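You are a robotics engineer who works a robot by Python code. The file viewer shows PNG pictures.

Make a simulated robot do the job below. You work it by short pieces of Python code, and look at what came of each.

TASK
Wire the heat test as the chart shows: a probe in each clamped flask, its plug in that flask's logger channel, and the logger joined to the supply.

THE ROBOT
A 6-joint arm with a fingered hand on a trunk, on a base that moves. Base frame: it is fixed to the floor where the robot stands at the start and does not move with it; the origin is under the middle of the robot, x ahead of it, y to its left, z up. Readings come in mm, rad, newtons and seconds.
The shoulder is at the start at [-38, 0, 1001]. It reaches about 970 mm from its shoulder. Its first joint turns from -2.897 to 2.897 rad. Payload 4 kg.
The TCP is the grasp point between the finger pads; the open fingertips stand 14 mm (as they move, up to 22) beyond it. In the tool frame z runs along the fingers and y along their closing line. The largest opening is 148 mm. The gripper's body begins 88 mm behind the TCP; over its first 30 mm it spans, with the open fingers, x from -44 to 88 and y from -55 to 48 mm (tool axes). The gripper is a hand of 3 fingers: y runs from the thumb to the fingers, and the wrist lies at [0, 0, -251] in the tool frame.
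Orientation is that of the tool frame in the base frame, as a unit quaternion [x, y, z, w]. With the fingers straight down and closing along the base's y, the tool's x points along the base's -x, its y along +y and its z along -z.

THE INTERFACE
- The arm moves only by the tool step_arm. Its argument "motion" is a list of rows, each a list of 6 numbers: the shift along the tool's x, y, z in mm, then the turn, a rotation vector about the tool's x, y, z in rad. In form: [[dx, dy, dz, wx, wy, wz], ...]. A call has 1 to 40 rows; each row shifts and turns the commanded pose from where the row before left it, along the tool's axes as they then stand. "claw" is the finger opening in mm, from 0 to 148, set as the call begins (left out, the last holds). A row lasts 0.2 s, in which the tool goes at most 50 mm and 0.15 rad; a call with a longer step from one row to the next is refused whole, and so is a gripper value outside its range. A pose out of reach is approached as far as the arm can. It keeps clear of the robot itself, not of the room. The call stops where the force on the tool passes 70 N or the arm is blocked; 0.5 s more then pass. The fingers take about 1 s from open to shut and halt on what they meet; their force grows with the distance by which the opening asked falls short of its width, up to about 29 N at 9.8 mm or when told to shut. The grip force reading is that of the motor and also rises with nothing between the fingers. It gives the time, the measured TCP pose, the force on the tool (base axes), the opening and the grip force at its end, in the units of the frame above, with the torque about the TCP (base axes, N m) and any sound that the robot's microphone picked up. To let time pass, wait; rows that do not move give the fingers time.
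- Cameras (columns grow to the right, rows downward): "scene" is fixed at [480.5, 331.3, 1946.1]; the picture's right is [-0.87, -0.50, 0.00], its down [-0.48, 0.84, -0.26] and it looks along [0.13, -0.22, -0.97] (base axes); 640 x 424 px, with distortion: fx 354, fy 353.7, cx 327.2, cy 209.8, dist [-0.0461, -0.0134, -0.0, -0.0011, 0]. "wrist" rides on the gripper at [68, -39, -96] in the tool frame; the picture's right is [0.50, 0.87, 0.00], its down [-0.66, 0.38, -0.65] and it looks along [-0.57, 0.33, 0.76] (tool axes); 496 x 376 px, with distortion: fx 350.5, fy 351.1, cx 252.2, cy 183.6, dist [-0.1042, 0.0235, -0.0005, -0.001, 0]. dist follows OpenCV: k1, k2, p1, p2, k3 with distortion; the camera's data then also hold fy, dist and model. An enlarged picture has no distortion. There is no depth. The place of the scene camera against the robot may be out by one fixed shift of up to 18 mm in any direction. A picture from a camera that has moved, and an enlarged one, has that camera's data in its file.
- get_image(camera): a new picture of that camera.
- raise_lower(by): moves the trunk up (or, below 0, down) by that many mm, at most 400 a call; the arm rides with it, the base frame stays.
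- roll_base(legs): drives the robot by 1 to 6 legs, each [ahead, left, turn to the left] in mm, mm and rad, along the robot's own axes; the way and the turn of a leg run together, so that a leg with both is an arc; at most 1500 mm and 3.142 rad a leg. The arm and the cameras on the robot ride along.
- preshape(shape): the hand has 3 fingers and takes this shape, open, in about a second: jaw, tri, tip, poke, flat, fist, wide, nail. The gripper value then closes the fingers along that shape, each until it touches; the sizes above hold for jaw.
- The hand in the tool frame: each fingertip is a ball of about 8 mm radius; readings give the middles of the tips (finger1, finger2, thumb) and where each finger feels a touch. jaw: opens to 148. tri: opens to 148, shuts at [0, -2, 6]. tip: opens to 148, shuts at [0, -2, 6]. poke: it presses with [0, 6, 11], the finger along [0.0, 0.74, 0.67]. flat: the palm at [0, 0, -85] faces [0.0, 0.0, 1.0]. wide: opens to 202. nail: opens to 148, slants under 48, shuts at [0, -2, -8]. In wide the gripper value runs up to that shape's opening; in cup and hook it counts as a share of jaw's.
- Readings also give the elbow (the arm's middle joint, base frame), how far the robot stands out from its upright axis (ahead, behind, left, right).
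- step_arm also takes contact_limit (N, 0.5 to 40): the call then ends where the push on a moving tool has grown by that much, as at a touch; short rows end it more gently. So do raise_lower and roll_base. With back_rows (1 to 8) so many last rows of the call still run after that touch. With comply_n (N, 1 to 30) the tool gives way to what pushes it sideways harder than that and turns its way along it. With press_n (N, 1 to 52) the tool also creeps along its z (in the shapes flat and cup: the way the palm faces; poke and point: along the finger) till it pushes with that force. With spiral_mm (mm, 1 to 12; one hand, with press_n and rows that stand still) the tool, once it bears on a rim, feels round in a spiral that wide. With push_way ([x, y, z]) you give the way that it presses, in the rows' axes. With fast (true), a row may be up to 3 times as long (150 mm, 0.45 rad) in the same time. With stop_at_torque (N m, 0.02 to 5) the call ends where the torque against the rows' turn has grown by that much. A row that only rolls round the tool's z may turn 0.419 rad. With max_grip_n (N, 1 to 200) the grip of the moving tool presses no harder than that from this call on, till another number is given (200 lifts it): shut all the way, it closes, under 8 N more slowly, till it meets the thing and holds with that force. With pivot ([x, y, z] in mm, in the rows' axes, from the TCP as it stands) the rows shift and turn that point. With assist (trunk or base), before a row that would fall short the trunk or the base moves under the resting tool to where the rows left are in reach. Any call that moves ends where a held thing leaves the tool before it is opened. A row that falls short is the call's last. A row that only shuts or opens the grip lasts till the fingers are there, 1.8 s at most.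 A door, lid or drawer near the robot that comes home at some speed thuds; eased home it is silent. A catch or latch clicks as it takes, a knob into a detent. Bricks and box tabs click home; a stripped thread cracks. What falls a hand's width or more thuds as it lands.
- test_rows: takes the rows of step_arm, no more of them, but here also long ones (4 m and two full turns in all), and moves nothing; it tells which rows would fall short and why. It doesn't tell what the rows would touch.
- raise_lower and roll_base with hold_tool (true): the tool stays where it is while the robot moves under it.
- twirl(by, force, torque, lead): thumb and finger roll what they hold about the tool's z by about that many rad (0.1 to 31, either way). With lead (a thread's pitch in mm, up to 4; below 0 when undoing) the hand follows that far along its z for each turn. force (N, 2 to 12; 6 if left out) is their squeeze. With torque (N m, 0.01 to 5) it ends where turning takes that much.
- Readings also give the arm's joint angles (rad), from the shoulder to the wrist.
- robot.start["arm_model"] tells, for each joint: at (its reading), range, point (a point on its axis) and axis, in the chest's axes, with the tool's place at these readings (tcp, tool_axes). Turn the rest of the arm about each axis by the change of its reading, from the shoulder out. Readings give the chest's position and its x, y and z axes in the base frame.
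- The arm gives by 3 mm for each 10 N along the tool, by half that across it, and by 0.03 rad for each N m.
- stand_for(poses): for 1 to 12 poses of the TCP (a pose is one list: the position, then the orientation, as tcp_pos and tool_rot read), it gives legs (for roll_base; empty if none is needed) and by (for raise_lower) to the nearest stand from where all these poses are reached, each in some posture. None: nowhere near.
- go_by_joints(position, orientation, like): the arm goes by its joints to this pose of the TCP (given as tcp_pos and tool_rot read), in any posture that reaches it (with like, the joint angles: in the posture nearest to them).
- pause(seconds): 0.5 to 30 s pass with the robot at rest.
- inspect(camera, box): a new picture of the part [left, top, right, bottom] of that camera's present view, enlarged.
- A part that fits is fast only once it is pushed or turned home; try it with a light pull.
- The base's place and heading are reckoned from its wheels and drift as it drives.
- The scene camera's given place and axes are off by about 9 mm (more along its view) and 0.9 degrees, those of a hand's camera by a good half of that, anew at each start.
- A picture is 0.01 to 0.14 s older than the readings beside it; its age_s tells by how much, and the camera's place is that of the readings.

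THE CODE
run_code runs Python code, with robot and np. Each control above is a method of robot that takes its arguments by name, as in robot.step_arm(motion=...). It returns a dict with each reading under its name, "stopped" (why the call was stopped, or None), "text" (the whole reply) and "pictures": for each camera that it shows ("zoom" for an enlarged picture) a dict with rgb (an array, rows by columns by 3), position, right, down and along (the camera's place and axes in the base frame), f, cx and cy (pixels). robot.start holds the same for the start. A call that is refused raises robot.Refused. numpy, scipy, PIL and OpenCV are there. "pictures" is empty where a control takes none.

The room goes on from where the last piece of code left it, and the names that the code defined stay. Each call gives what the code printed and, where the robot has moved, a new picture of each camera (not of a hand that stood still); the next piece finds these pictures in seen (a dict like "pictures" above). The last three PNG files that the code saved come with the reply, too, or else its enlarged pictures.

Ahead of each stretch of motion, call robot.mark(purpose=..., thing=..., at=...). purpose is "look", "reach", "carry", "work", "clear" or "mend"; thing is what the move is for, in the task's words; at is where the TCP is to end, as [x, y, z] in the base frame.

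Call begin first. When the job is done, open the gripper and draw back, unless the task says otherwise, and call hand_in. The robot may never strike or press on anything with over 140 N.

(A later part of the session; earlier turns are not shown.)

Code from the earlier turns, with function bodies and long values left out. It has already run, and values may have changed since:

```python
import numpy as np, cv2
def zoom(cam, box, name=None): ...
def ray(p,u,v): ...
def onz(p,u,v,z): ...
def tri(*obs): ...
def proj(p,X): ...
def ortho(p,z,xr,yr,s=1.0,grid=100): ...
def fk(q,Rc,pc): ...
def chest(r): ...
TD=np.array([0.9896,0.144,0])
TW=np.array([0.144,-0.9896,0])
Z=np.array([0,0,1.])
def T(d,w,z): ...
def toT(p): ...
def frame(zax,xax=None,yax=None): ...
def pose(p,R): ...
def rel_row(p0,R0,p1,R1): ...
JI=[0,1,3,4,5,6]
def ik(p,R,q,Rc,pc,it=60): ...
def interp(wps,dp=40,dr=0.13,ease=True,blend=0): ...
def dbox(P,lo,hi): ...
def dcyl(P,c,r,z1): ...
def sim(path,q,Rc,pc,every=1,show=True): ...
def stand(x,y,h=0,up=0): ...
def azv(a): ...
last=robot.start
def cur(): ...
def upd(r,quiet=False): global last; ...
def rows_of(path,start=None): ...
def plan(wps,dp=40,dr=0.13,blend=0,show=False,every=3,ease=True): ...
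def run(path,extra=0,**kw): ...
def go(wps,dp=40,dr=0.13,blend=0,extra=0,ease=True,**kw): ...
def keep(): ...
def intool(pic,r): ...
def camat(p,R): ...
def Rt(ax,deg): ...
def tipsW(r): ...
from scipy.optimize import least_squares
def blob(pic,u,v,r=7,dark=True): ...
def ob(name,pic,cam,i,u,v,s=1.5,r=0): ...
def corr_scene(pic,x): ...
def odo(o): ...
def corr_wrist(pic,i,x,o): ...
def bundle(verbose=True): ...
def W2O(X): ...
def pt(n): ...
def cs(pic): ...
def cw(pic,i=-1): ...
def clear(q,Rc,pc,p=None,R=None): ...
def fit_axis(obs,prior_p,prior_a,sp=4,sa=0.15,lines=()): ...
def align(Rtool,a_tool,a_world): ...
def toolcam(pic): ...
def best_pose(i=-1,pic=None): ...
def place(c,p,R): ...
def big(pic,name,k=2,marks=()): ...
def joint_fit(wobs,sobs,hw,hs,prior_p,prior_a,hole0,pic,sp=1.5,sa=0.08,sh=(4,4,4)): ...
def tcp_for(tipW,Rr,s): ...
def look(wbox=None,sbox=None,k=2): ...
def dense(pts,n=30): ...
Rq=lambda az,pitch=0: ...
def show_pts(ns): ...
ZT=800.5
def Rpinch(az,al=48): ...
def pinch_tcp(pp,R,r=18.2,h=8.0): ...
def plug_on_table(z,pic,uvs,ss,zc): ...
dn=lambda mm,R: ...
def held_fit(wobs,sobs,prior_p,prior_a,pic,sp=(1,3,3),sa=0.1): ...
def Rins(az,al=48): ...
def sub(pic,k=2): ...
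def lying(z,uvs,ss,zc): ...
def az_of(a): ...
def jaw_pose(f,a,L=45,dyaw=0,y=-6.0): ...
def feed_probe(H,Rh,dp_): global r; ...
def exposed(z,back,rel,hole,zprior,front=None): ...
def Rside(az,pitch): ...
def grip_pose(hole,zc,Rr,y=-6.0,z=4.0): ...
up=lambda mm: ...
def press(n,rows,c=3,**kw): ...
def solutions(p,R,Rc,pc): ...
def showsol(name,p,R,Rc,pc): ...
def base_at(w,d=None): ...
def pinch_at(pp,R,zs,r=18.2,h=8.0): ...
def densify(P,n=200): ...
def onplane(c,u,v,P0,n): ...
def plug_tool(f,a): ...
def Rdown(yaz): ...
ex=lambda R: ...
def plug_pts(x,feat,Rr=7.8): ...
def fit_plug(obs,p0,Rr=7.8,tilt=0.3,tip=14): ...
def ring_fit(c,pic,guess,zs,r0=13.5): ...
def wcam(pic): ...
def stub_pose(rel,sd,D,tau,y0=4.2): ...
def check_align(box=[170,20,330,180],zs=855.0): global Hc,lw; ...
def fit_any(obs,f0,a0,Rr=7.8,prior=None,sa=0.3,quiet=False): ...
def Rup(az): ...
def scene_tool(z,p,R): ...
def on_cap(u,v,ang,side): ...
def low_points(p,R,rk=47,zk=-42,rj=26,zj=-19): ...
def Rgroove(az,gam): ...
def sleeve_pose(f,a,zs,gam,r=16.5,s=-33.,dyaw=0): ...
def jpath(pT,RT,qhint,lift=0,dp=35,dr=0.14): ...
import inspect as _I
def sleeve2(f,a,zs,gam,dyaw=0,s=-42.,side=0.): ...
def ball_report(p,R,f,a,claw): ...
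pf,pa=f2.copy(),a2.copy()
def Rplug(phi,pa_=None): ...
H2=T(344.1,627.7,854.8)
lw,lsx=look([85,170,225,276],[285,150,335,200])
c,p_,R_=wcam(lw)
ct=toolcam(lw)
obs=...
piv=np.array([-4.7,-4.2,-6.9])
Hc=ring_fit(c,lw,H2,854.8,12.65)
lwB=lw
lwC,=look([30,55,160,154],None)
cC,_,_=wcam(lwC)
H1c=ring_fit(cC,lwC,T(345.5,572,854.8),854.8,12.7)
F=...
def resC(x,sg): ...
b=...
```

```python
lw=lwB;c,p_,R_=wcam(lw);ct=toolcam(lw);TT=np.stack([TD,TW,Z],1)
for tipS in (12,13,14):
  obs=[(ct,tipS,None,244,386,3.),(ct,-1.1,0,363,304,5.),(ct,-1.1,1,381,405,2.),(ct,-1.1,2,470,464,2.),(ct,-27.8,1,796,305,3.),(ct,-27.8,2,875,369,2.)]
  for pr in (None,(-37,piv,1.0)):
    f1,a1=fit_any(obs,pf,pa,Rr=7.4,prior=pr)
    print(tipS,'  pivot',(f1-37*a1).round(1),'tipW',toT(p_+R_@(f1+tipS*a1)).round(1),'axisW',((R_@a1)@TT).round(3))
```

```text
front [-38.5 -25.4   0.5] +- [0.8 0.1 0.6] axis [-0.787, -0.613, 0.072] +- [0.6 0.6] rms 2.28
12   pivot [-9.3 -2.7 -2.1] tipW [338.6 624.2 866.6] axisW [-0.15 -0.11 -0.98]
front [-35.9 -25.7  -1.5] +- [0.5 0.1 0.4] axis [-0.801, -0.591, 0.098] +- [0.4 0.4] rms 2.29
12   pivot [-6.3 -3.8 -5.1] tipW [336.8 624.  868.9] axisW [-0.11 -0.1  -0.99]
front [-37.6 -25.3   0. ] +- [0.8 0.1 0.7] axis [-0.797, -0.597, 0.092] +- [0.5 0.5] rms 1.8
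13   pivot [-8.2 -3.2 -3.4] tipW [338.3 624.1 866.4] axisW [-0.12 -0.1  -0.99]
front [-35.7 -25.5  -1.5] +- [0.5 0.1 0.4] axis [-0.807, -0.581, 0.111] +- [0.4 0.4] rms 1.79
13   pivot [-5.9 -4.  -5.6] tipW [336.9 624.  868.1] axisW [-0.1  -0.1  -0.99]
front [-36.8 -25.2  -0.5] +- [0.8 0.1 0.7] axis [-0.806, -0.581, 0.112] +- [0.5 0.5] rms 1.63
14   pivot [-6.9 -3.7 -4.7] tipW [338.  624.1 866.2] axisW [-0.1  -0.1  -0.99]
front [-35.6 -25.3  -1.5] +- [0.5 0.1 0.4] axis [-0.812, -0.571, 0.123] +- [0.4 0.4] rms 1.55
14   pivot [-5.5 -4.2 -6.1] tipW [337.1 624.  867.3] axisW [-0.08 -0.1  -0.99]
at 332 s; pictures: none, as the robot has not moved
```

```python
pf,pa=f1.copy(),a1.copy()
H2=Hc.copy()
p0,R0=cur();dlt=p0-p_;dR=R0@R_.T
RI=align(R_,pa,-Z);pI=tcp_for(H2+Z*3.5,RI,14)
print(toT(pI),az_of(RI[:,2]),np.degrees(np.arcsin(RI[2,2])),low_points(tcp_for(H2-Z*14,RI,14),RI))
robot.mark(purpose='carry',thing='plug of the mint flask probe',at=[float(x) for x in pI])
path=plan([(pI+dlt,dR@RI)],dp=4,dr=0.04)
r=run(path,extra=1)
lw,=look([85,170,225,276],None)
```

```text
[350.78 623.04 915.44] -33.749063766108854 -7.08611264103653 [(150, 47, [342.0, 685.0, 872.0]), (270, 47, [293.0, 613.0, 864.0]), (270, 26, [323.0, 615.0, 874.0]), (270, 36, [308.0, 615.0, 870.0]), (270, 42, [276.0, 629.0, 870.0])]
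rows 5 worst (23, 'knuckle', 'logger', 4) max dq [0.   0.01 0.   0.01 0.   0.04]
#142 t 333.4 stop: None | T [351.9 621.6 916. ] | F [-0.8, 0.1, -0.6] M [0.03, -0.02, 0.02] | gap 2.9 gf 10.2
   tips [[5.9, 3.5, -6.3], [-9.3, 3.1, -7.3], [-0.4, -10.9, -10.5]] q [0.211, 0.559, 0.0, 1.983, 2.126, 1.255, -1.815]
    ['touch: [-, [-7.0, -1.9, -6.2], [-3.6, -5.8, -7.5]]', "joints allow a turn about the tool's z of: [4.712, -1.047]", 'stops so far: 2']
at 334 s; pictures: scene, wrist, a.png
```

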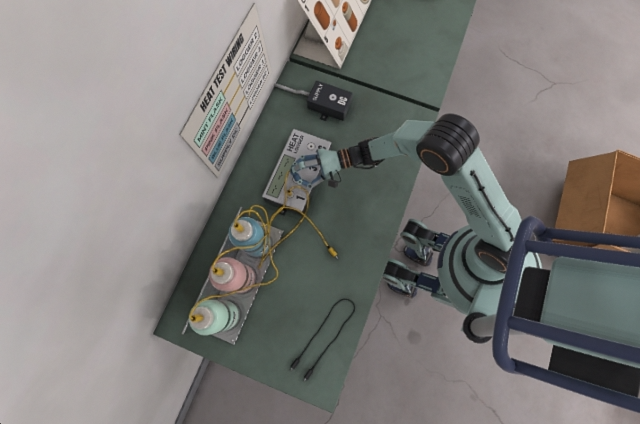

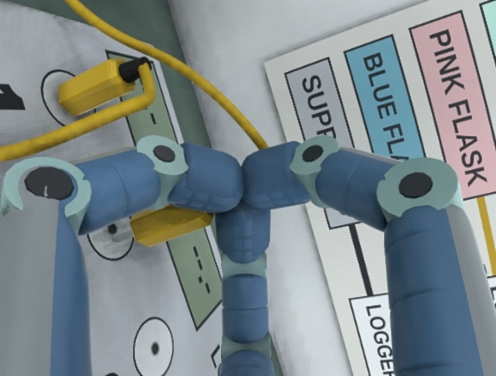

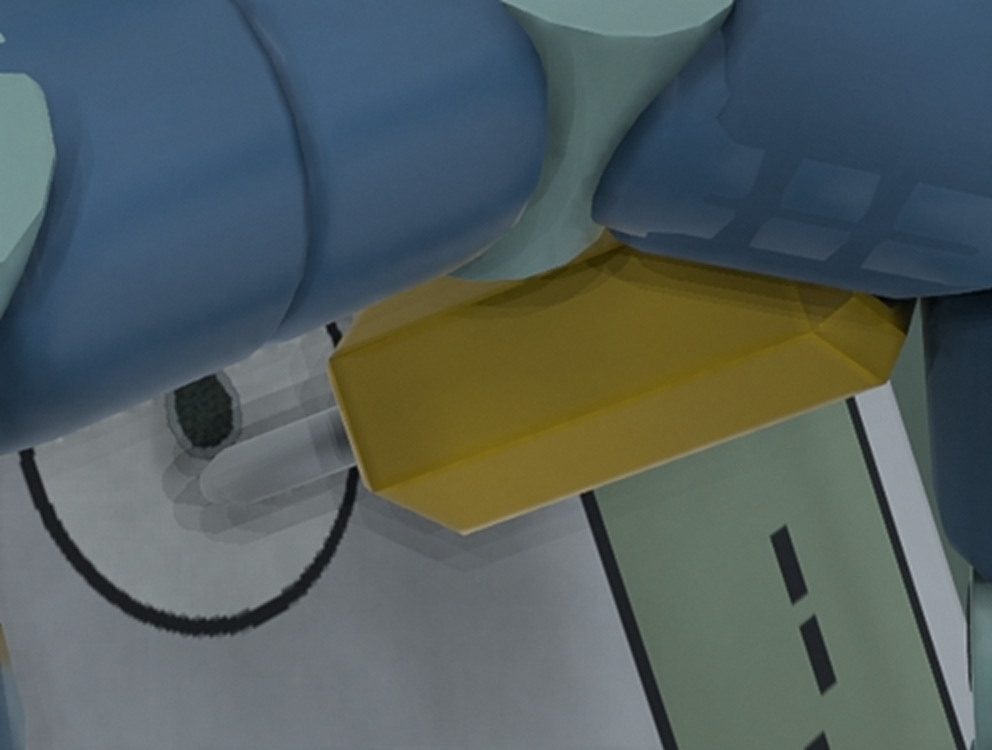

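```python
def refit(lw,feat,Hguess,zs=854.8,piv=None,sp=1.0,Rr=7.4,tipS=14,r0=12.65,spv=-37):
    global pf,pa,Hc,p_,R_,c
    c,p_,R_=wcam(lw);ct=toolcam(lw)
    obs=[(ct,)+tuple(f) for f in feat]
    if piv is None:
        t=[x for x in last['touch'] if x is not None];piv=np.mean(t,0);print('touch mid',piv.round(1))
    for pr in (None,(spv,piv,sp)):
        f1,a1=fit_any(obs,pf,pa,Rr=Rr,prior=pr)
        print('   pivot',(f1+spv*a1).round(1),'tipW',toT(p_+R_@(f1+tipS*a1)).round(1),'axisW',((R_@a1)@TT).round(3))
    pf,pa=f1,a1
    if Hguess is not None: Hc=ring_fit(c,lw,Hguess,zs,r0)
refit(lw,[(14,None,201,485,3.),(-1.1,0,329,359,2.),(-1.1,1,374,491,2.),(-1.1,2,465,534,2.),(-27.8,1,811,333,3.),(-27.8,2,885,384,2.)],H2)
print('hole',toT(onz(c,203,411,854.8)).round(1),'tcp',toT(p_).round(1))
```

```text
touch mid [-5.3 -3.8 -6.8]
front [-36.2 -25.5  -6.6] +- [0.6 0.1 0.4] axis [-0.82, -0.572, -0.017] +- [0.4 0.5] rms 0.4
   pivot [-5.9 -4.4 -5.9] tipW [340.3 629.7 859.2] axisW [-0.11  0.08 -0.99]
front [-36.  -25.5  -6.8] +- [0.4 0.1 0.3] axis [-0.822, -0.569, -0.014] +- [0.4 0.4] rms 0.44
   pivot [-5.6 -4.5 -6.2] tipW [340.1 629.7 859.5] axisW [-0.11  0.08 -0.99]
ring [346.6 626.  854.8] r 13.1 n 29 rms 0.05
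hole [346.7 626.4 854.8] tcp [351.6 622.  916.4]
at 334 s; pictures: none, as the robot has not moved
```

```python
def shift(dv,n=2,rot=None,extra=1,**kw):
    """world shift of the commanded pose in n rows"""
    p,R=best_pose(-1) if False else cur()
    row=list(R.T@np.asarray(dv)/n)+[0,0,0]
    return upd(robot.step_arm(motion=[[float(x) for x in row]]*n+[[0]*6]*extra,**kw))
tipW=p_+R_@(pf+14*pa)
dv=Hc+Z*1.8-tipW;print(dv@TT)
r=shift(dv,3)
lw,=look([85,170,225,276],None)
```

```text
[ 6.44 -3.7  -2.86]
#143 t 334.8 stop: None | T [357.2 618.2 914.4] | F [-1.0, -0.5, 0.0] M [0.02, 0.0, 0.01] | gap 2.7 gf 9.7
   tips [[5.9, 3.5, -6.3], [-9.3, 3.1, -7.3], [0.0, -10.5, -10.2]] q [0.199, 0.567, 0.0, 1.967, 2.135, 1.246, -1.813]
    ['touch: [-, [-6.3, -1.6, -5.8], [-3.9, -5.8, -6.5]]', "joints allow a turn about the tool's z of: [4.712, -1.047]", 'stops so far: 2']
at 335 s; pictures: scene, wrist, a.png
```

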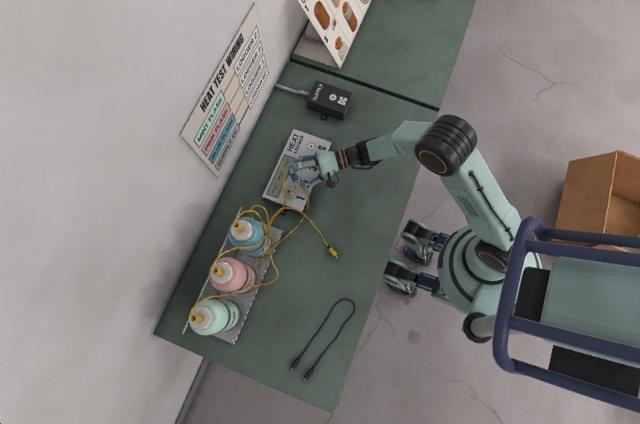

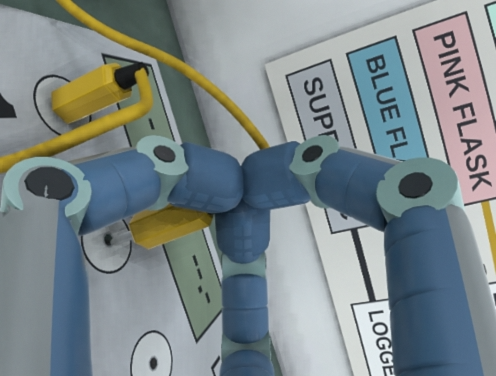

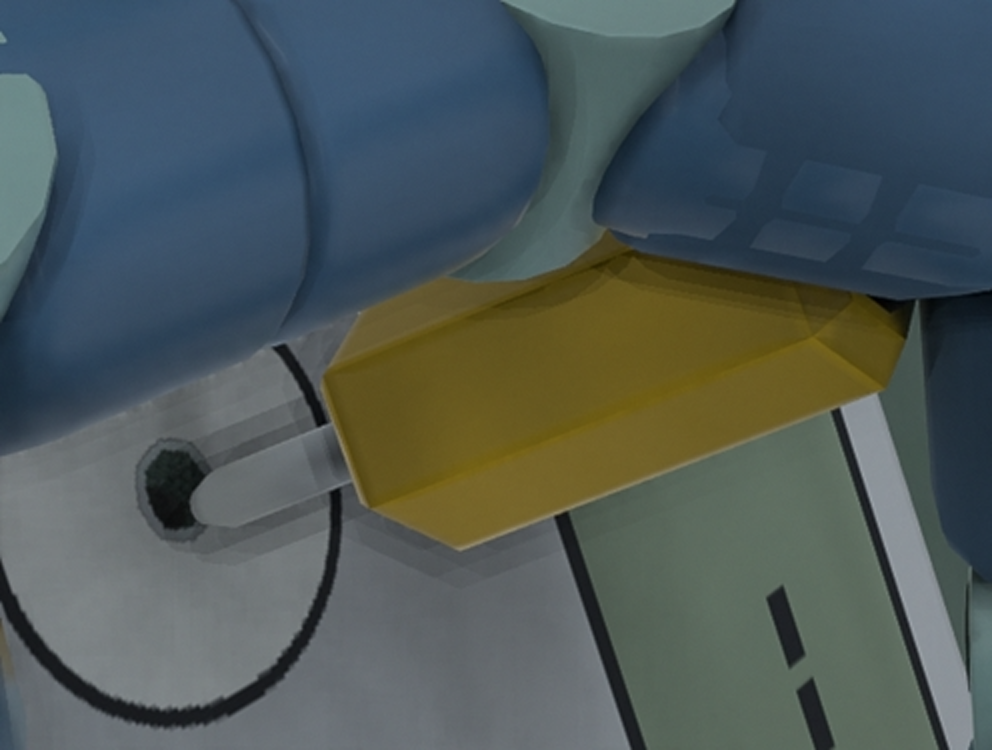

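```python
refit(lw,[(14,None,191,507,3.),(-1.1,0,323,374,2.),(-1.1,1,369,506,2.),(-1.1,2,461,549,2.),(-27.8,1,813,338,3.),(-27.8,2,885,390,2.)],H2)
Hp_=onz(c,176,490,854.8);print('hole',toT(Hp_).round(1),'tcp',toT(p_).round(1),'pivotW',toT(p_+R_@(pf-37*pa)).round(1))
```

```text
touch mid [-5.1 -3.7 -6.2]
front [-36.2 -25.6  -7.8] +- [0.6 0.1 0.4] axis [-0.818, -0.573, -0.044] +- [0.4 0.5] rms 0.39
   pivot [-5.9 -4.4 -6.1] tipW [344.1 627.5 857.5] axisW [-0.13  0.09 -0.99]
front [-36.1 -25.6  -7.9] +- [0.4 0.1 0.3] axis [-0.819, -0.572, -0.043] +- [0.4 0.4] rms 0.43
   pivot [-5.8 -4.5 -6.3] tipW [344.  627.5 857.6] axisW [-0.13  0.09 -0.99]
ring [345.7 626.3 854.8] r 12.98 n 32 rms 0.06
hole [346.  626.6 854.8] tcp [356.8 619.  914.4] pivotW [350.7 622.7 907.9]
at 335 s; pictures: none, as the robot has not moved
```

```python
def rowsW(ds,extra=0,**kw):
    p,R=cur()
    rows=[[float(x) for x in R.T@(TT@np.array(d,float))]+[0,0,0] for d in ds]+[[0]*6]*extra
    return upd(robot.step_arm(motion=rows,**kw))
robot.mark(purpose='work',thing='plug of the mint flask probe into logger channel 2',at=[float(x) for x in T(351.5,623,897)])
r=rowsW([(1.3,-1.0,-2),(0,0,-2),(-0.5,0.3,-2.5),(-2.5,2,-1.5),(-2.6,2,-1)],contact_limit=3)
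lw,=look([85,170,225,276],None)
```

```text
#144 t 336.3 stop: stopped in row 4: the force on the tool changed by as much as was asked; the commanded pose now lies on the row's line, as far along as the tool got | T [359.5 618.7 908.8] | F [-0.4, 0.8, 0.5] M [0.01, 0.01, -0.02] | gap 2.6 gf 10.0
   tips [[5.9, 3.5, -6.3], [-9.3, 3.1, -7.3], [0.0, -10.5, -10.2]] q [0.195, 0.581, 0.0, 1.96, 2.14, 1.248, -1.82]
    ['touch: [-, [-6.5, -1.9, -5.7], [-3.7, -6.1, -7.1]]', "joints allow a turn about the tool's z of: [4.712, -1.047]", 'stops so far: 2', "stopped in row 4: the force on the tool changed by as much as was asked; the commanded pose now lies on the row's line, as far along as the tool got"]
at 336 s; pictures: scene, wrist, a.png
```

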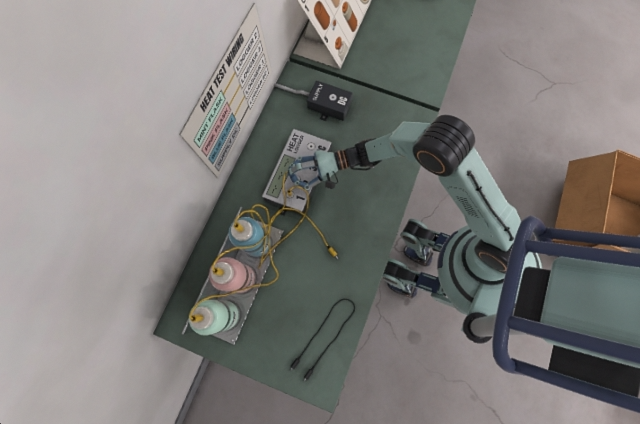

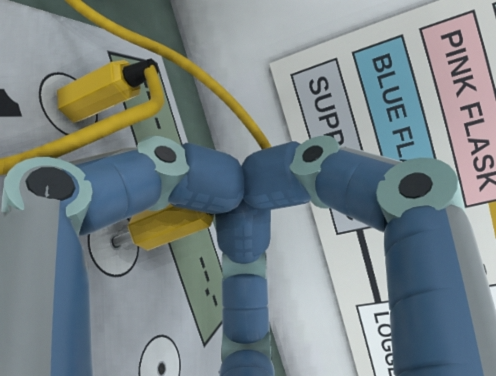

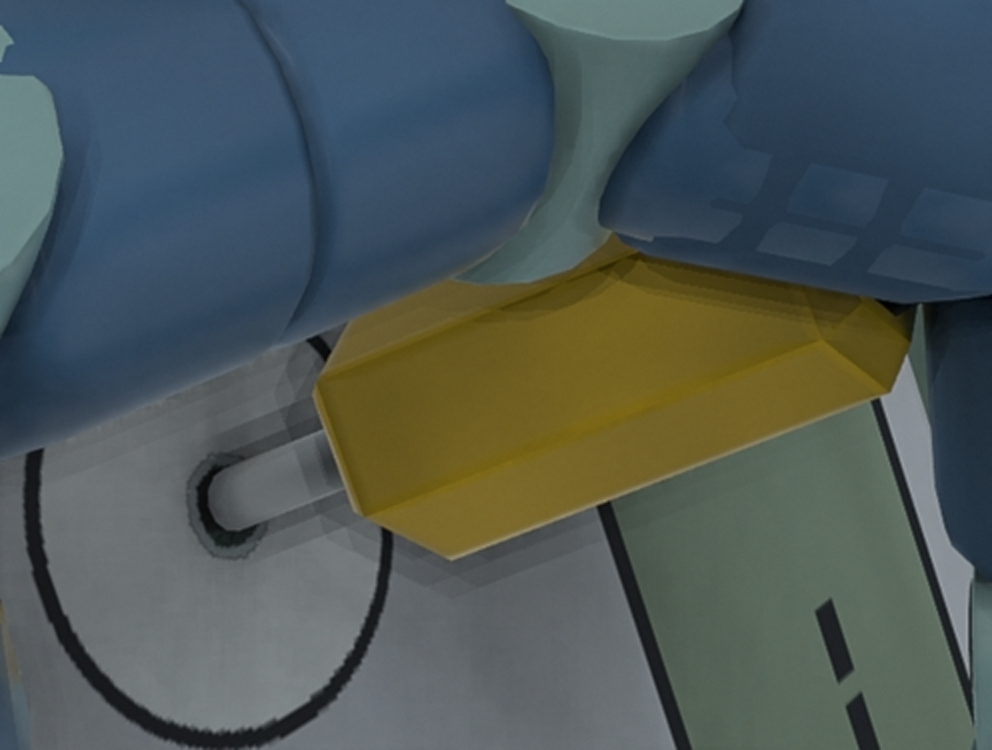

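```python
refit(lw,[(-1.1,0,314,386,2.),(-1.1,1,359,514,2.),(-1.1,2,452,560,2.),(-27.8,1,818,342,3.),(-27.8,2,890,392,2.)],H2)
Hp_=onz(c,227,505,854.8);pv=p_+R_@(pf-37*pa);print('hole',toT(Hp_).round(1),'tcp',toT(p_).round(1),'pivotW',toT(pv).round(1),'shift',((Hc-pv)@TT).round(1))
```

```text
touch mid [-5.1 -4.  -6.4]
front [-34.7 -26.2  -9.8] +- [0.6 0.1 0.4] axis [-0.811, -0.581, -0.067] +- [0.6 0.6] rms 0.93
   pivot [-4.7 -4.7 -7.3] tipW [343.6 627.5 852.8] axisW [-0.16  0.1  -0.98]
front [-35.  -26.2  -9.6] +- [0.4 0.1 0.3] axis [-0.808, -0.584, -0.072] +- [0.5 0.5] rms 0.87
   pivot [-5.1 -4.5 -6.9] tipW [343.7 627.5 852.5] axisW [-0.17  0.1  -0.98]
ring [345.1 627.6 854.8] r 12.79 n 29 rms 0.09
hole [345.4 627.6 854.8] tcp [359.  619.  908.5] pivotW [352.2 622.6 902.6] shift [ -7.1   4.9 -47.8]
at 336 s; pictures: none, as the robot has not moved
```

```python
r=rowsW([(-2.4,1.6,-0.8),(-2.4,1.7,-1.0),(-2.3,1.6,-1.2),(0,0,-1.5)],contact_limit=4)
lw,=look([85,170,225,276],None)
```

```text
#145 t 337.3 stop: stopped in row 2: the force on the tool changed by as much as was asked; the commanded pose now lies on the row's line, as far along as the tool got | T [357.3 618.  908.7] | F [-0.4, 0.3, 1.0] M [0.0, -0.01, -0.01] | gap 2.6 gf 9.9
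   tips [[5.9, 3.5, -6.3], [-9.3, 3.1, -7.3], [0.0, -10.5, -10.2]] q [0.197, 0.581, 0.0, 1.962, 2.14, 1.248, -1.82]
    ['touch: [-, [-6.8, -2.3, -6.2], [-3.7, -5.7, -6.9]]', "joints allow a turn about the tool's z of: [4.712, -1.047]", 'stops so far: 2', "stopped in row 2: the force on the tool changed by as much as was asked; the commanded pose now lies on the row's line, as far along as the tool got"]
at 337 s; pictures: scene, wrist, a.png
```

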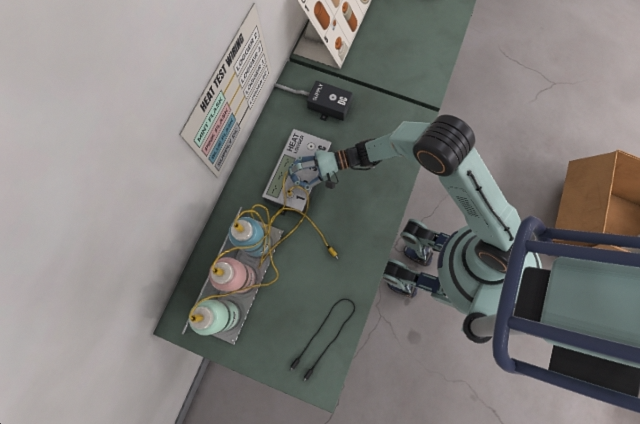

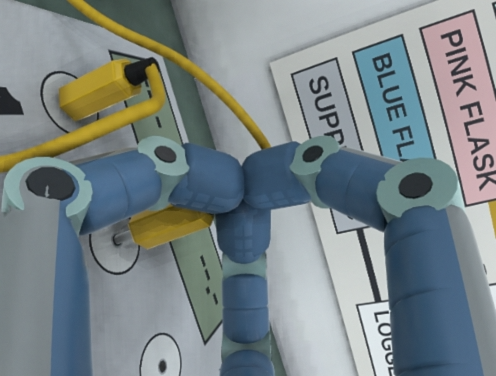

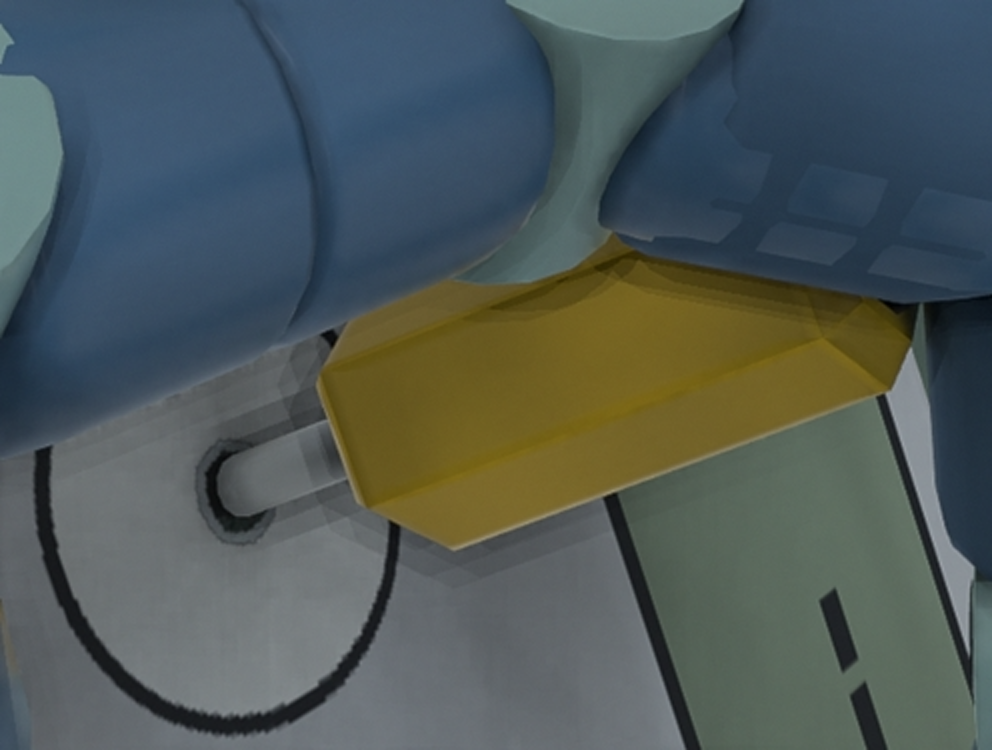

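```python
r=rowsW([(-2.1,1.4,0.1),(-2.1,1.4,0),(-2.0,1.4,-0.3)],contact_limit=8,extra=1)
lw,=look([85,170,225,276],None)
```

```text
#146 t 338.4 stop: None | T [353.1 619.8 908.2] | F [0.3, 1.0, 3.7] M [0.04, 0.04, 0.01] | gap 2.6 gf 9.9
   tips [[5.9, 3.5, -6.3], [-9.3, 3.1, -7.3], [0.0, -10.5, -10.2]] q [0.208, 0.579, 0.0, 1.974, 2.131, 1.262, -1.827]
    ['touch: [-, [-6.1, -0.7, -6.7], [-3.4, -6.0, -5.9]]', "joints allow a turn about the tool's z of: [4.712, -1.047]", 'stops so far: 2']
at 338 s; pictures: scene, wrist, a.png
```

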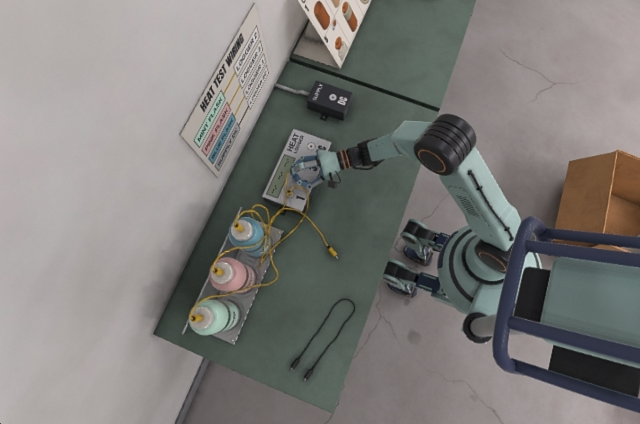

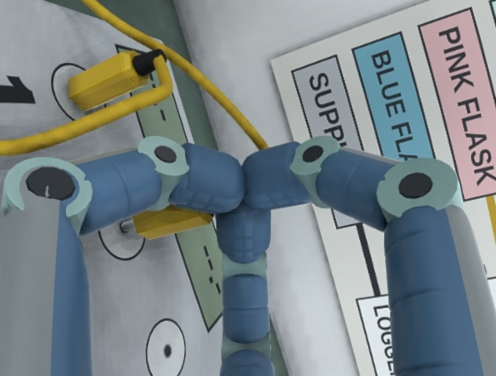

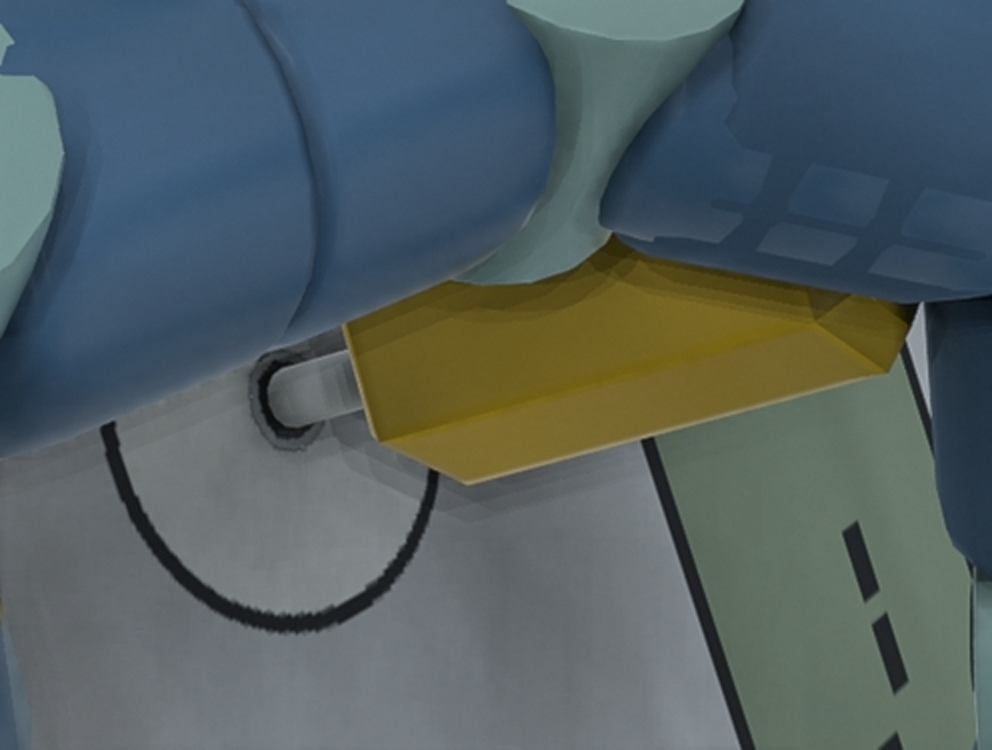

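```python
refit(lw,[(-1.1,0,341,322,6.),(-1.1,1,378,441,2.),(-1.1,2,469,486,2.),(-27.8,1,812,321,3.),(-27.8,2,887,373,2.)],H2)
Hp_=onz(c,289,400,854.8);pv=p_+R_@(pf-37*pa);print('hole',toT(Hp_).round(1),'tcp',toT(p_).round(1),'pivotW',toT(pv).round(1),'shift',((Hc-pv)@TT).round(1))
# lean from the contact point and the hole only
t_=np.mean([x for x in last['touch'] if x is not None],0);print('contact->hole',((Hc-(p_+R_@t_))@TT).round(1))
print(low_points(p_-Z*12,R_))
```

```text
touch mid [-4.8 -3.4 -6.3]
front [-34.9 -25.8  -4. ] +- [0.8 0.1 0.6] axis [-0.809, -0.585, 0.066] +- [0.6 0.6] rms 0.73
   pivot [-5.  -4.2 -6.5] tipW [344.2 625.8 851.3] axisW [-0.05  0.02 -1.  ]
front [-35.  -25.8  -4. ] +- [0.5 0.1 0.4] axis [-0.808, -0.585, 0.065] +- [0.4 0.5] rms 0.69
   pivot [-5.1 -4.1 -6.4] tipW [344.2 625.8 851.2] axisW [-0.05  0.02 -1.  ]
ring [345.5 625.5 854.8] r 13.0 n 30 rms 0.05
hole [345.9 625.9 854.8] tcp [352.9 621.2 907.9] pivotW [346.8 624.8 902.2] shift [ -1.2   0.8 -47.4]
contact->hole [ -1.6   0.5 -48.1]
[(150, 47, [344.0, 683.0, 870.0]), (150, 36, [348.0, 667.0, 873.0]), (270, 47, [292.0, 613.0, 862.0]), (270, 26, [322.0, 614.0, 872.0]), (270, 36, [308.0, 614.0, 867.0]), (270, 42, [275.0, 629.0, 867.0])]
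at 338 s; pictures: none, as the robot has not moved
```

```python
def pressW(n,ds,**kw):
    p,R=cur()
    rows=[[float(x) for x in R.T@(TT@np.array(d,float))]+[0,0,0] for d in ds]
    return upd(robot.step_arm(motion=rows,press_n=n,push_way=[float(v) for v in R.T@(-Z)],**kw))
r=pressW(12,[(-1.3,0.6,0)]+[(0,0,0)]*7,max_grip_n=15)
print([l for l in r['text'].split('\n') if 'heard' in l])
lw,=look([85,150,245,271],None)
```

```text
#147 t 340.2 stop: None | T [351.4 623.  902.5] | F [-0.3, 0.4, 10.6] M [-0.02, 0.07, 0.01] | gap 1.5 gf 14.8
   tips [[4.8, 3.3, -6.7], [-9.1, 3.9, -6.4], [-0.6, -8.2, -9.8]] q [0.211, 0.593, 0.0, 1.972, 2.133, 1.271, -1.84]
    ['mean force: [-0.3, 0.41, 7.11]', 'touch: [-, [-6.9, 0.0, -5.9], [-3.8, -5.1, -6.2]]', "joints allow a turn about the tool's z of: [4.712, -1.047]", 'stops so far: 2']
[]
at 340 s; pictures: scene, wrist, a.png
```

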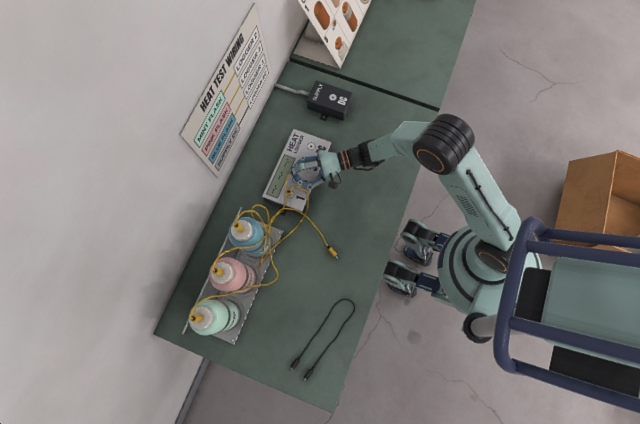

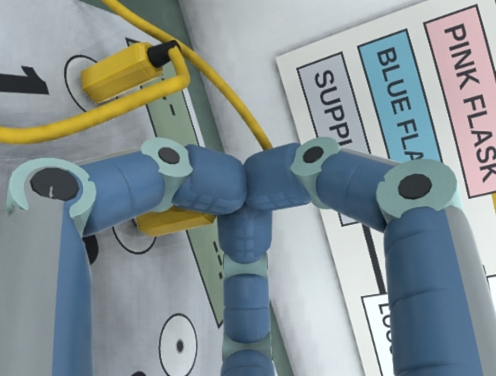

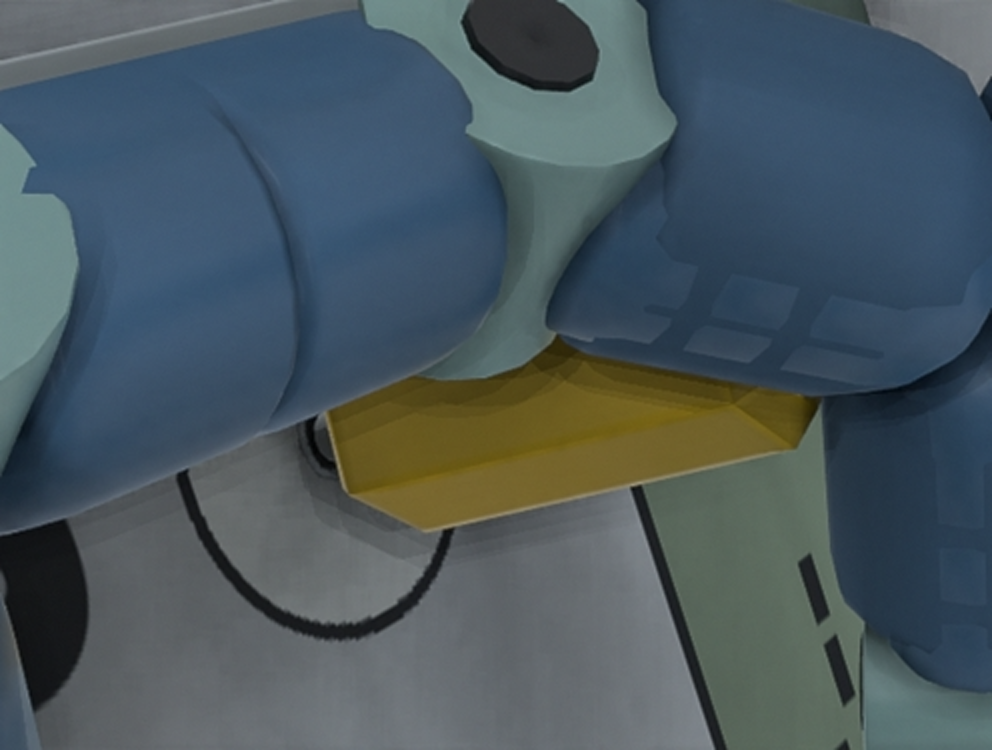

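```python
r=press(18,9,c=None)
print([l for l in r['text'].split('\n') if 'heard' in l])
lw,=look([85,150,245,271],None)
```

```text
#148 t 342.2 stop: None | T [351.4 622.2 897.8] | F [-2.7, 1.1, 18.9] M [-0.08, 0.12, -0.03] | gap 1.0 gf 14.7
   tips [[5.2, 4.0, -7.0], [-9.1, 3.9, -6.4], [-0.6, -8.2, -9.8]] q [0.209, 0.609, 0.0, 1.969, 2.138, 1.278, -1.852]
    ['mean force: [-1.24, 1.07, 13.58]', 'touch: [-, [-6.7, 0.3, -5.5], [-4.4, -3.4, -5.5]]', "joints allow a turn about the tool's z of: [4.712, -1.047]", 'heard: snap', 'stops so far: 2']
['heard: snap']
at 342 s; pictures: scene, wrist, a.png
```

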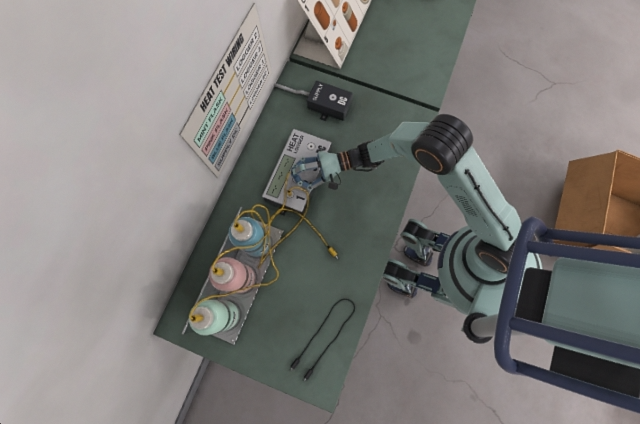

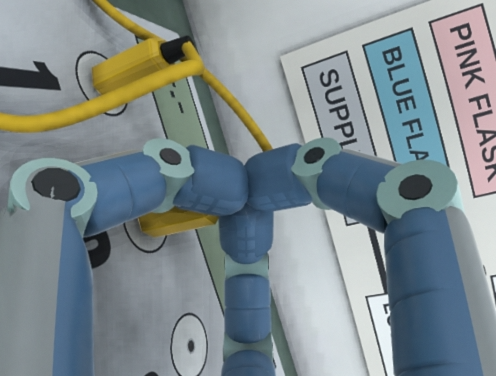

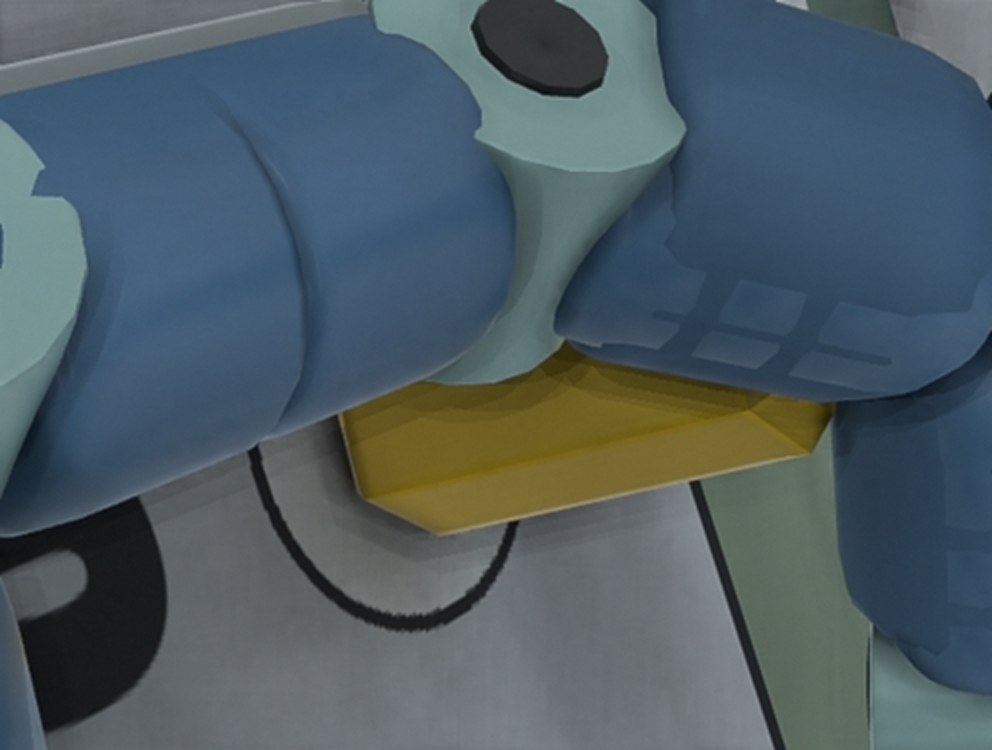

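```python
zA1=robot.inspect(camera='scene',box=[295,220,355,268])['pictures']['zoom'];big(zA1,'a.png',2);zA1=sub(zA1,2)
zA2=robot.inspect(camera='scene',box=[225,170,345,290])['pictures']['zoom'];big(zA2,'b.png',2);zA2=sub(zA2,2)
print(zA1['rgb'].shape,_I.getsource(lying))
```

```text
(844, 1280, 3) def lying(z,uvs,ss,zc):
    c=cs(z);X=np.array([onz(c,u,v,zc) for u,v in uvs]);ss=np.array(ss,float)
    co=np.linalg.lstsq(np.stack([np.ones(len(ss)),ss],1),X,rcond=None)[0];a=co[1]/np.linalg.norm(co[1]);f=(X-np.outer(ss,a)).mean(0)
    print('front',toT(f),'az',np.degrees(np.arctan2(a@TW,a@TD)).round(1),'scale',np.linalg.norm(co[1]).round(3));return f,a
at 342 s; pictures: a.png, b.png
```

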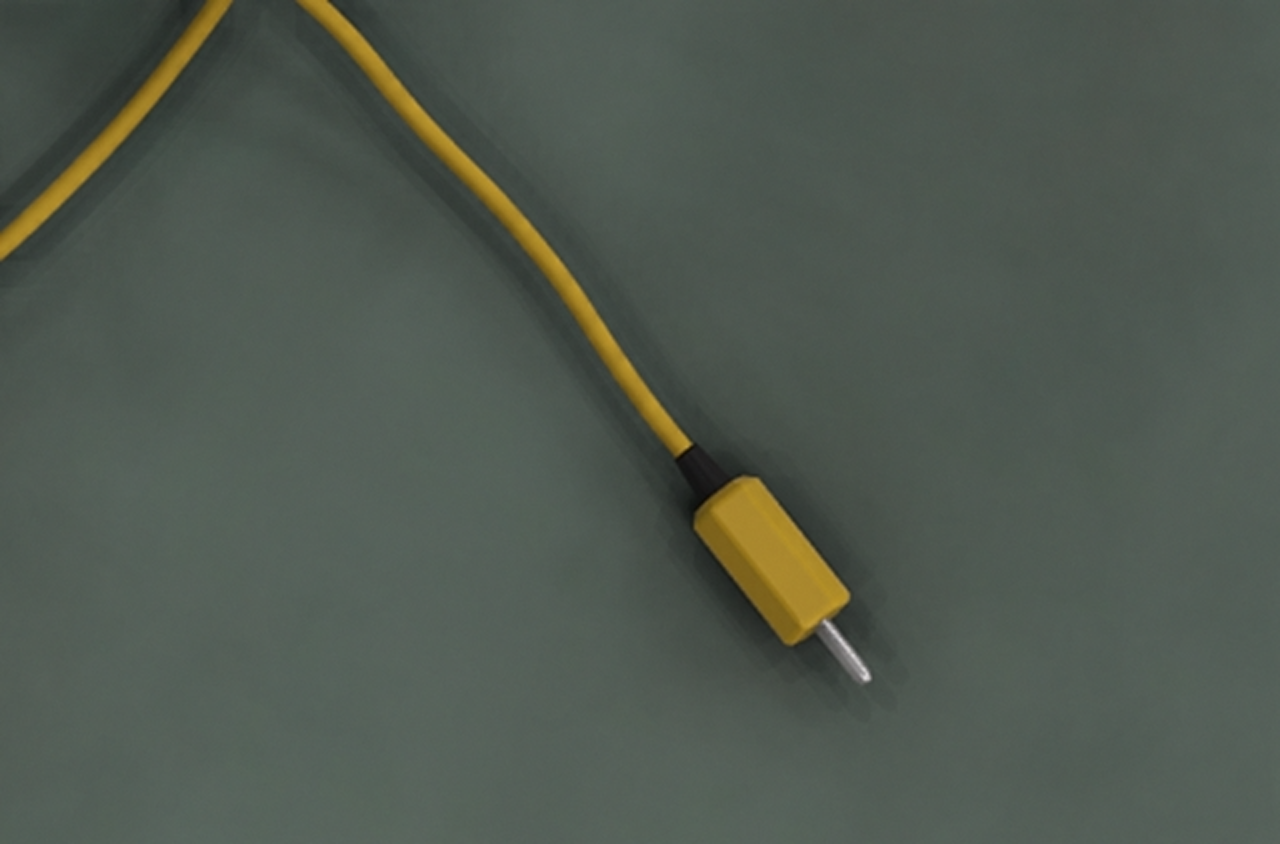

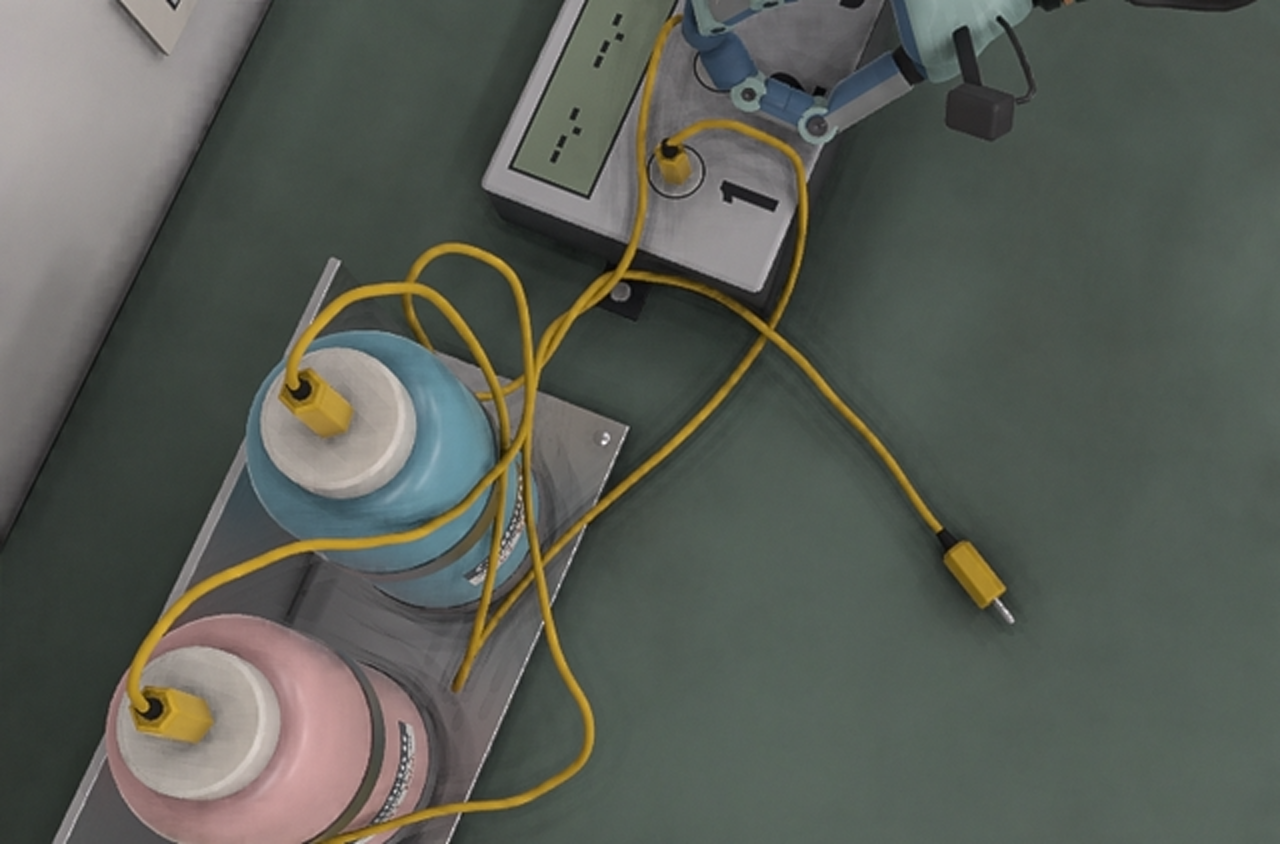

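```python
fA,aA=lying(zA1,[(868,681),(821,620),(685,451)],[14,0,-39.5],ZT+6.7)
print('cord',[toT(onz(cs(zA1),u,v,ZT+3)).round(1) for u,v in((650,410),(600,335),(560,275))])
def jpath2(p0,R0,pT,RT,qhint,lift=0,side=np.zeros(3),qs=None):
    Rc,pc=chest(last);q0,e=ik(p0,R0,np.array(last['joint angles']) if qs is None else qs,Rc,pc);q1,e=ik(pT,RT,qhint,Rc,pc)
    ts=np.linspace(0,1,13)[1:-1]
    print('goal joints',q1[JI].round(2))
    return [(p0+(pT-p0)*t+(Z*lift+side)*np.sin(np.pi*t),fk(q0+(q1-q0)*t,Rc,pc)[1]) for t in ts]+[(pT,RT)]
pS,RS=sleeve2(fA,aA,ZT,210,dyaw=20,s=-42.5,side=-6)
ball_report(pS,RS,fA,aA,28);print(toT(pS))
p0,R0=cur();zh=R0[:,2]*[1,1,0];zh/=np.linalg.norm(zh)
pb=p0-zh*55+Z*38
w=[(p0+Z*4-zh*6,R0),(pb,R0)]+jpath2(pb,R0,pS+Z*32,RS,[-0.4,0.5,0,1.7,0,1.0,2.4],lift=40)
path=plan(w,dp=30,dr=0.14,blend=1.0,show=True,every=2)
```

```text
front [143.01 445.77 807.2 ] az -148.7 scale 1.002
cord [array([185.7, 471.7, 803.5]), array([199.3, 481.6, 803.5]), array([210.2, 489.6, 803.5])]
f1 s -63.2 lat -13.5 gap to body 26.2
f2 s -25.6 lat -20.1 gap to body 4.3
th s -38.7 lat 15.7 gap to body 4.1
[176.22 472.97 800.5 ]
goal joints [-0.44  0.32  1.89 -0.12  0.76  2.32]
0 [341. 629. 906.] [ 0.23  0.58  2.    2.12  1.29 -1.84] (16, 'knuckle', 'logger')  
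2 [308. 648. 933.] [ 0.31  0.49  2.07  2.    1.31 -1.74] (46, 'knuckle', 'logger')  
4 [296. 640. 937.] [ 0.34  0.47  2.    1.79  1.3  -1.42] (44, 'knuckle', 'logger')  
6 [287. 627. 938.] [ 0.33  0.47  1.91  1.59  1.3  -1.07] (40, 'knuckle', 'logger')  
8 [278. 614. 938.] [ 0.32  0.47  1.81  1.39  1.32 -0.71] (42, 'knuckle', 'logger')  
10 [268. 601. 937.] [ 0.28  0.48  1.71  1.21  1.35 -0.37] (48, 'knuckle', 'logger')  
12 [258. 586. 934.] [ 0.22  0.48  1.62  1.03  1.38 -0.03] (59, 'knuckle', 'logger')  
14 [247. 571. 928.] [0.16 0.48 1.55 0.86 1.39 0.3 ] (73, 'knuckle', 'logger')  
16 [235. 555. 919.] [0.07 0.47 1.52 0.7  1.38 0.62] (58, 'knuckle', 'logger')  
18 [223. 538. 905.] [-0.03  0.45  1.53  0.53  1.32  0.95] (45, 'knuckle', 'logger')  
20 [210. 520. 888.] [-0.14  0.41  1.59  0.36  1.21  1.29] (41, 'knuckle', 'logger')  
22 [196. 501. 867.] [-0.26  0.37  1.69  0.19  1.05  1.66] (47, 'knuckle', 'logger')  
24 [182. 481. 843.] [-0.39  0.33  1.83 -0.01  0.84  2.1 ] (47, 'knuckle', 'table')  
26 [176. 473. 832.] [-0.44  0.32  1.89 -0.12  0.76  2.32] (40, 'knuckle', 'table')  
rows 27 worst (16, 'knuckle', 'logger', 0) max dq [0.06 0.05 0.07 0.11 0.1  0.23]
at 342 s; pictures: none, as the robot has not moved
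```

```python
def unload_rows(n=2,k=0.4):
    p,R=cur();up_=max(0,last['force'][2])*k
    return [[float(x) for x in R.T@(Z*up_/n)]+[0,0,0]]*n
rows=rows_of(path)
robot.mark(purpose='clear',thing='plug of the mint flask probe',at=[float(x) for x in pb])
r=upd(robot.step_arm(motion=unload_rows(2)+rows[:3],claw=28))
print(toT(path[2][0]))
robot.mark(purpose='reach',thing='plug of the pink flask probe',at=[float(x) for x in pS])
if r['stopped'] is None:
    r=run(path[3:],extra=1)
    lw,lsx=look([100,20,440,278],[255,150,375,290])
```

```text
#149 t 343.7 stop: None | T [307.1 648.5 934.5] | F [-0.3, -0.6, 0.5] M [0.0, 0.01, -0.02] | gap 28.1 gf 0.0
   tips [[19.5, 10.5, -7.8], [-20.2, 11.6, -7.9], [-0.1, -21.7, -8.4]] q [0.312, 0.476, 0.0, 2.068, 1.993, 1.299, -1.74]
    ["joints allow a turn about the tool's z of: [4.712, -1.222]", 'stops so far: 2']
[307.84 647.75 932.82]
#150 t 348.9 stop: None | T [177.8 471.1 832.9] | F [-0.6, 0.1, 0.4] M [0.05, -0.01, 0.0] | gap 27.8 gf 0.1
   tips [[19.5, 10.5, -7.8], [-20.2, 11.6, -7.9], [-0.1, -21.7, -8.4]] q [-0.445, 0.323, 0.0, 1.888, -0.124, 0.749, 2.327]
    ["joints allow a turn about the tool's z of: [0.698, -5.236]", 'stops so far: 2']
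at 349 s; pictures: scene, wrist, a.png, b.png
```

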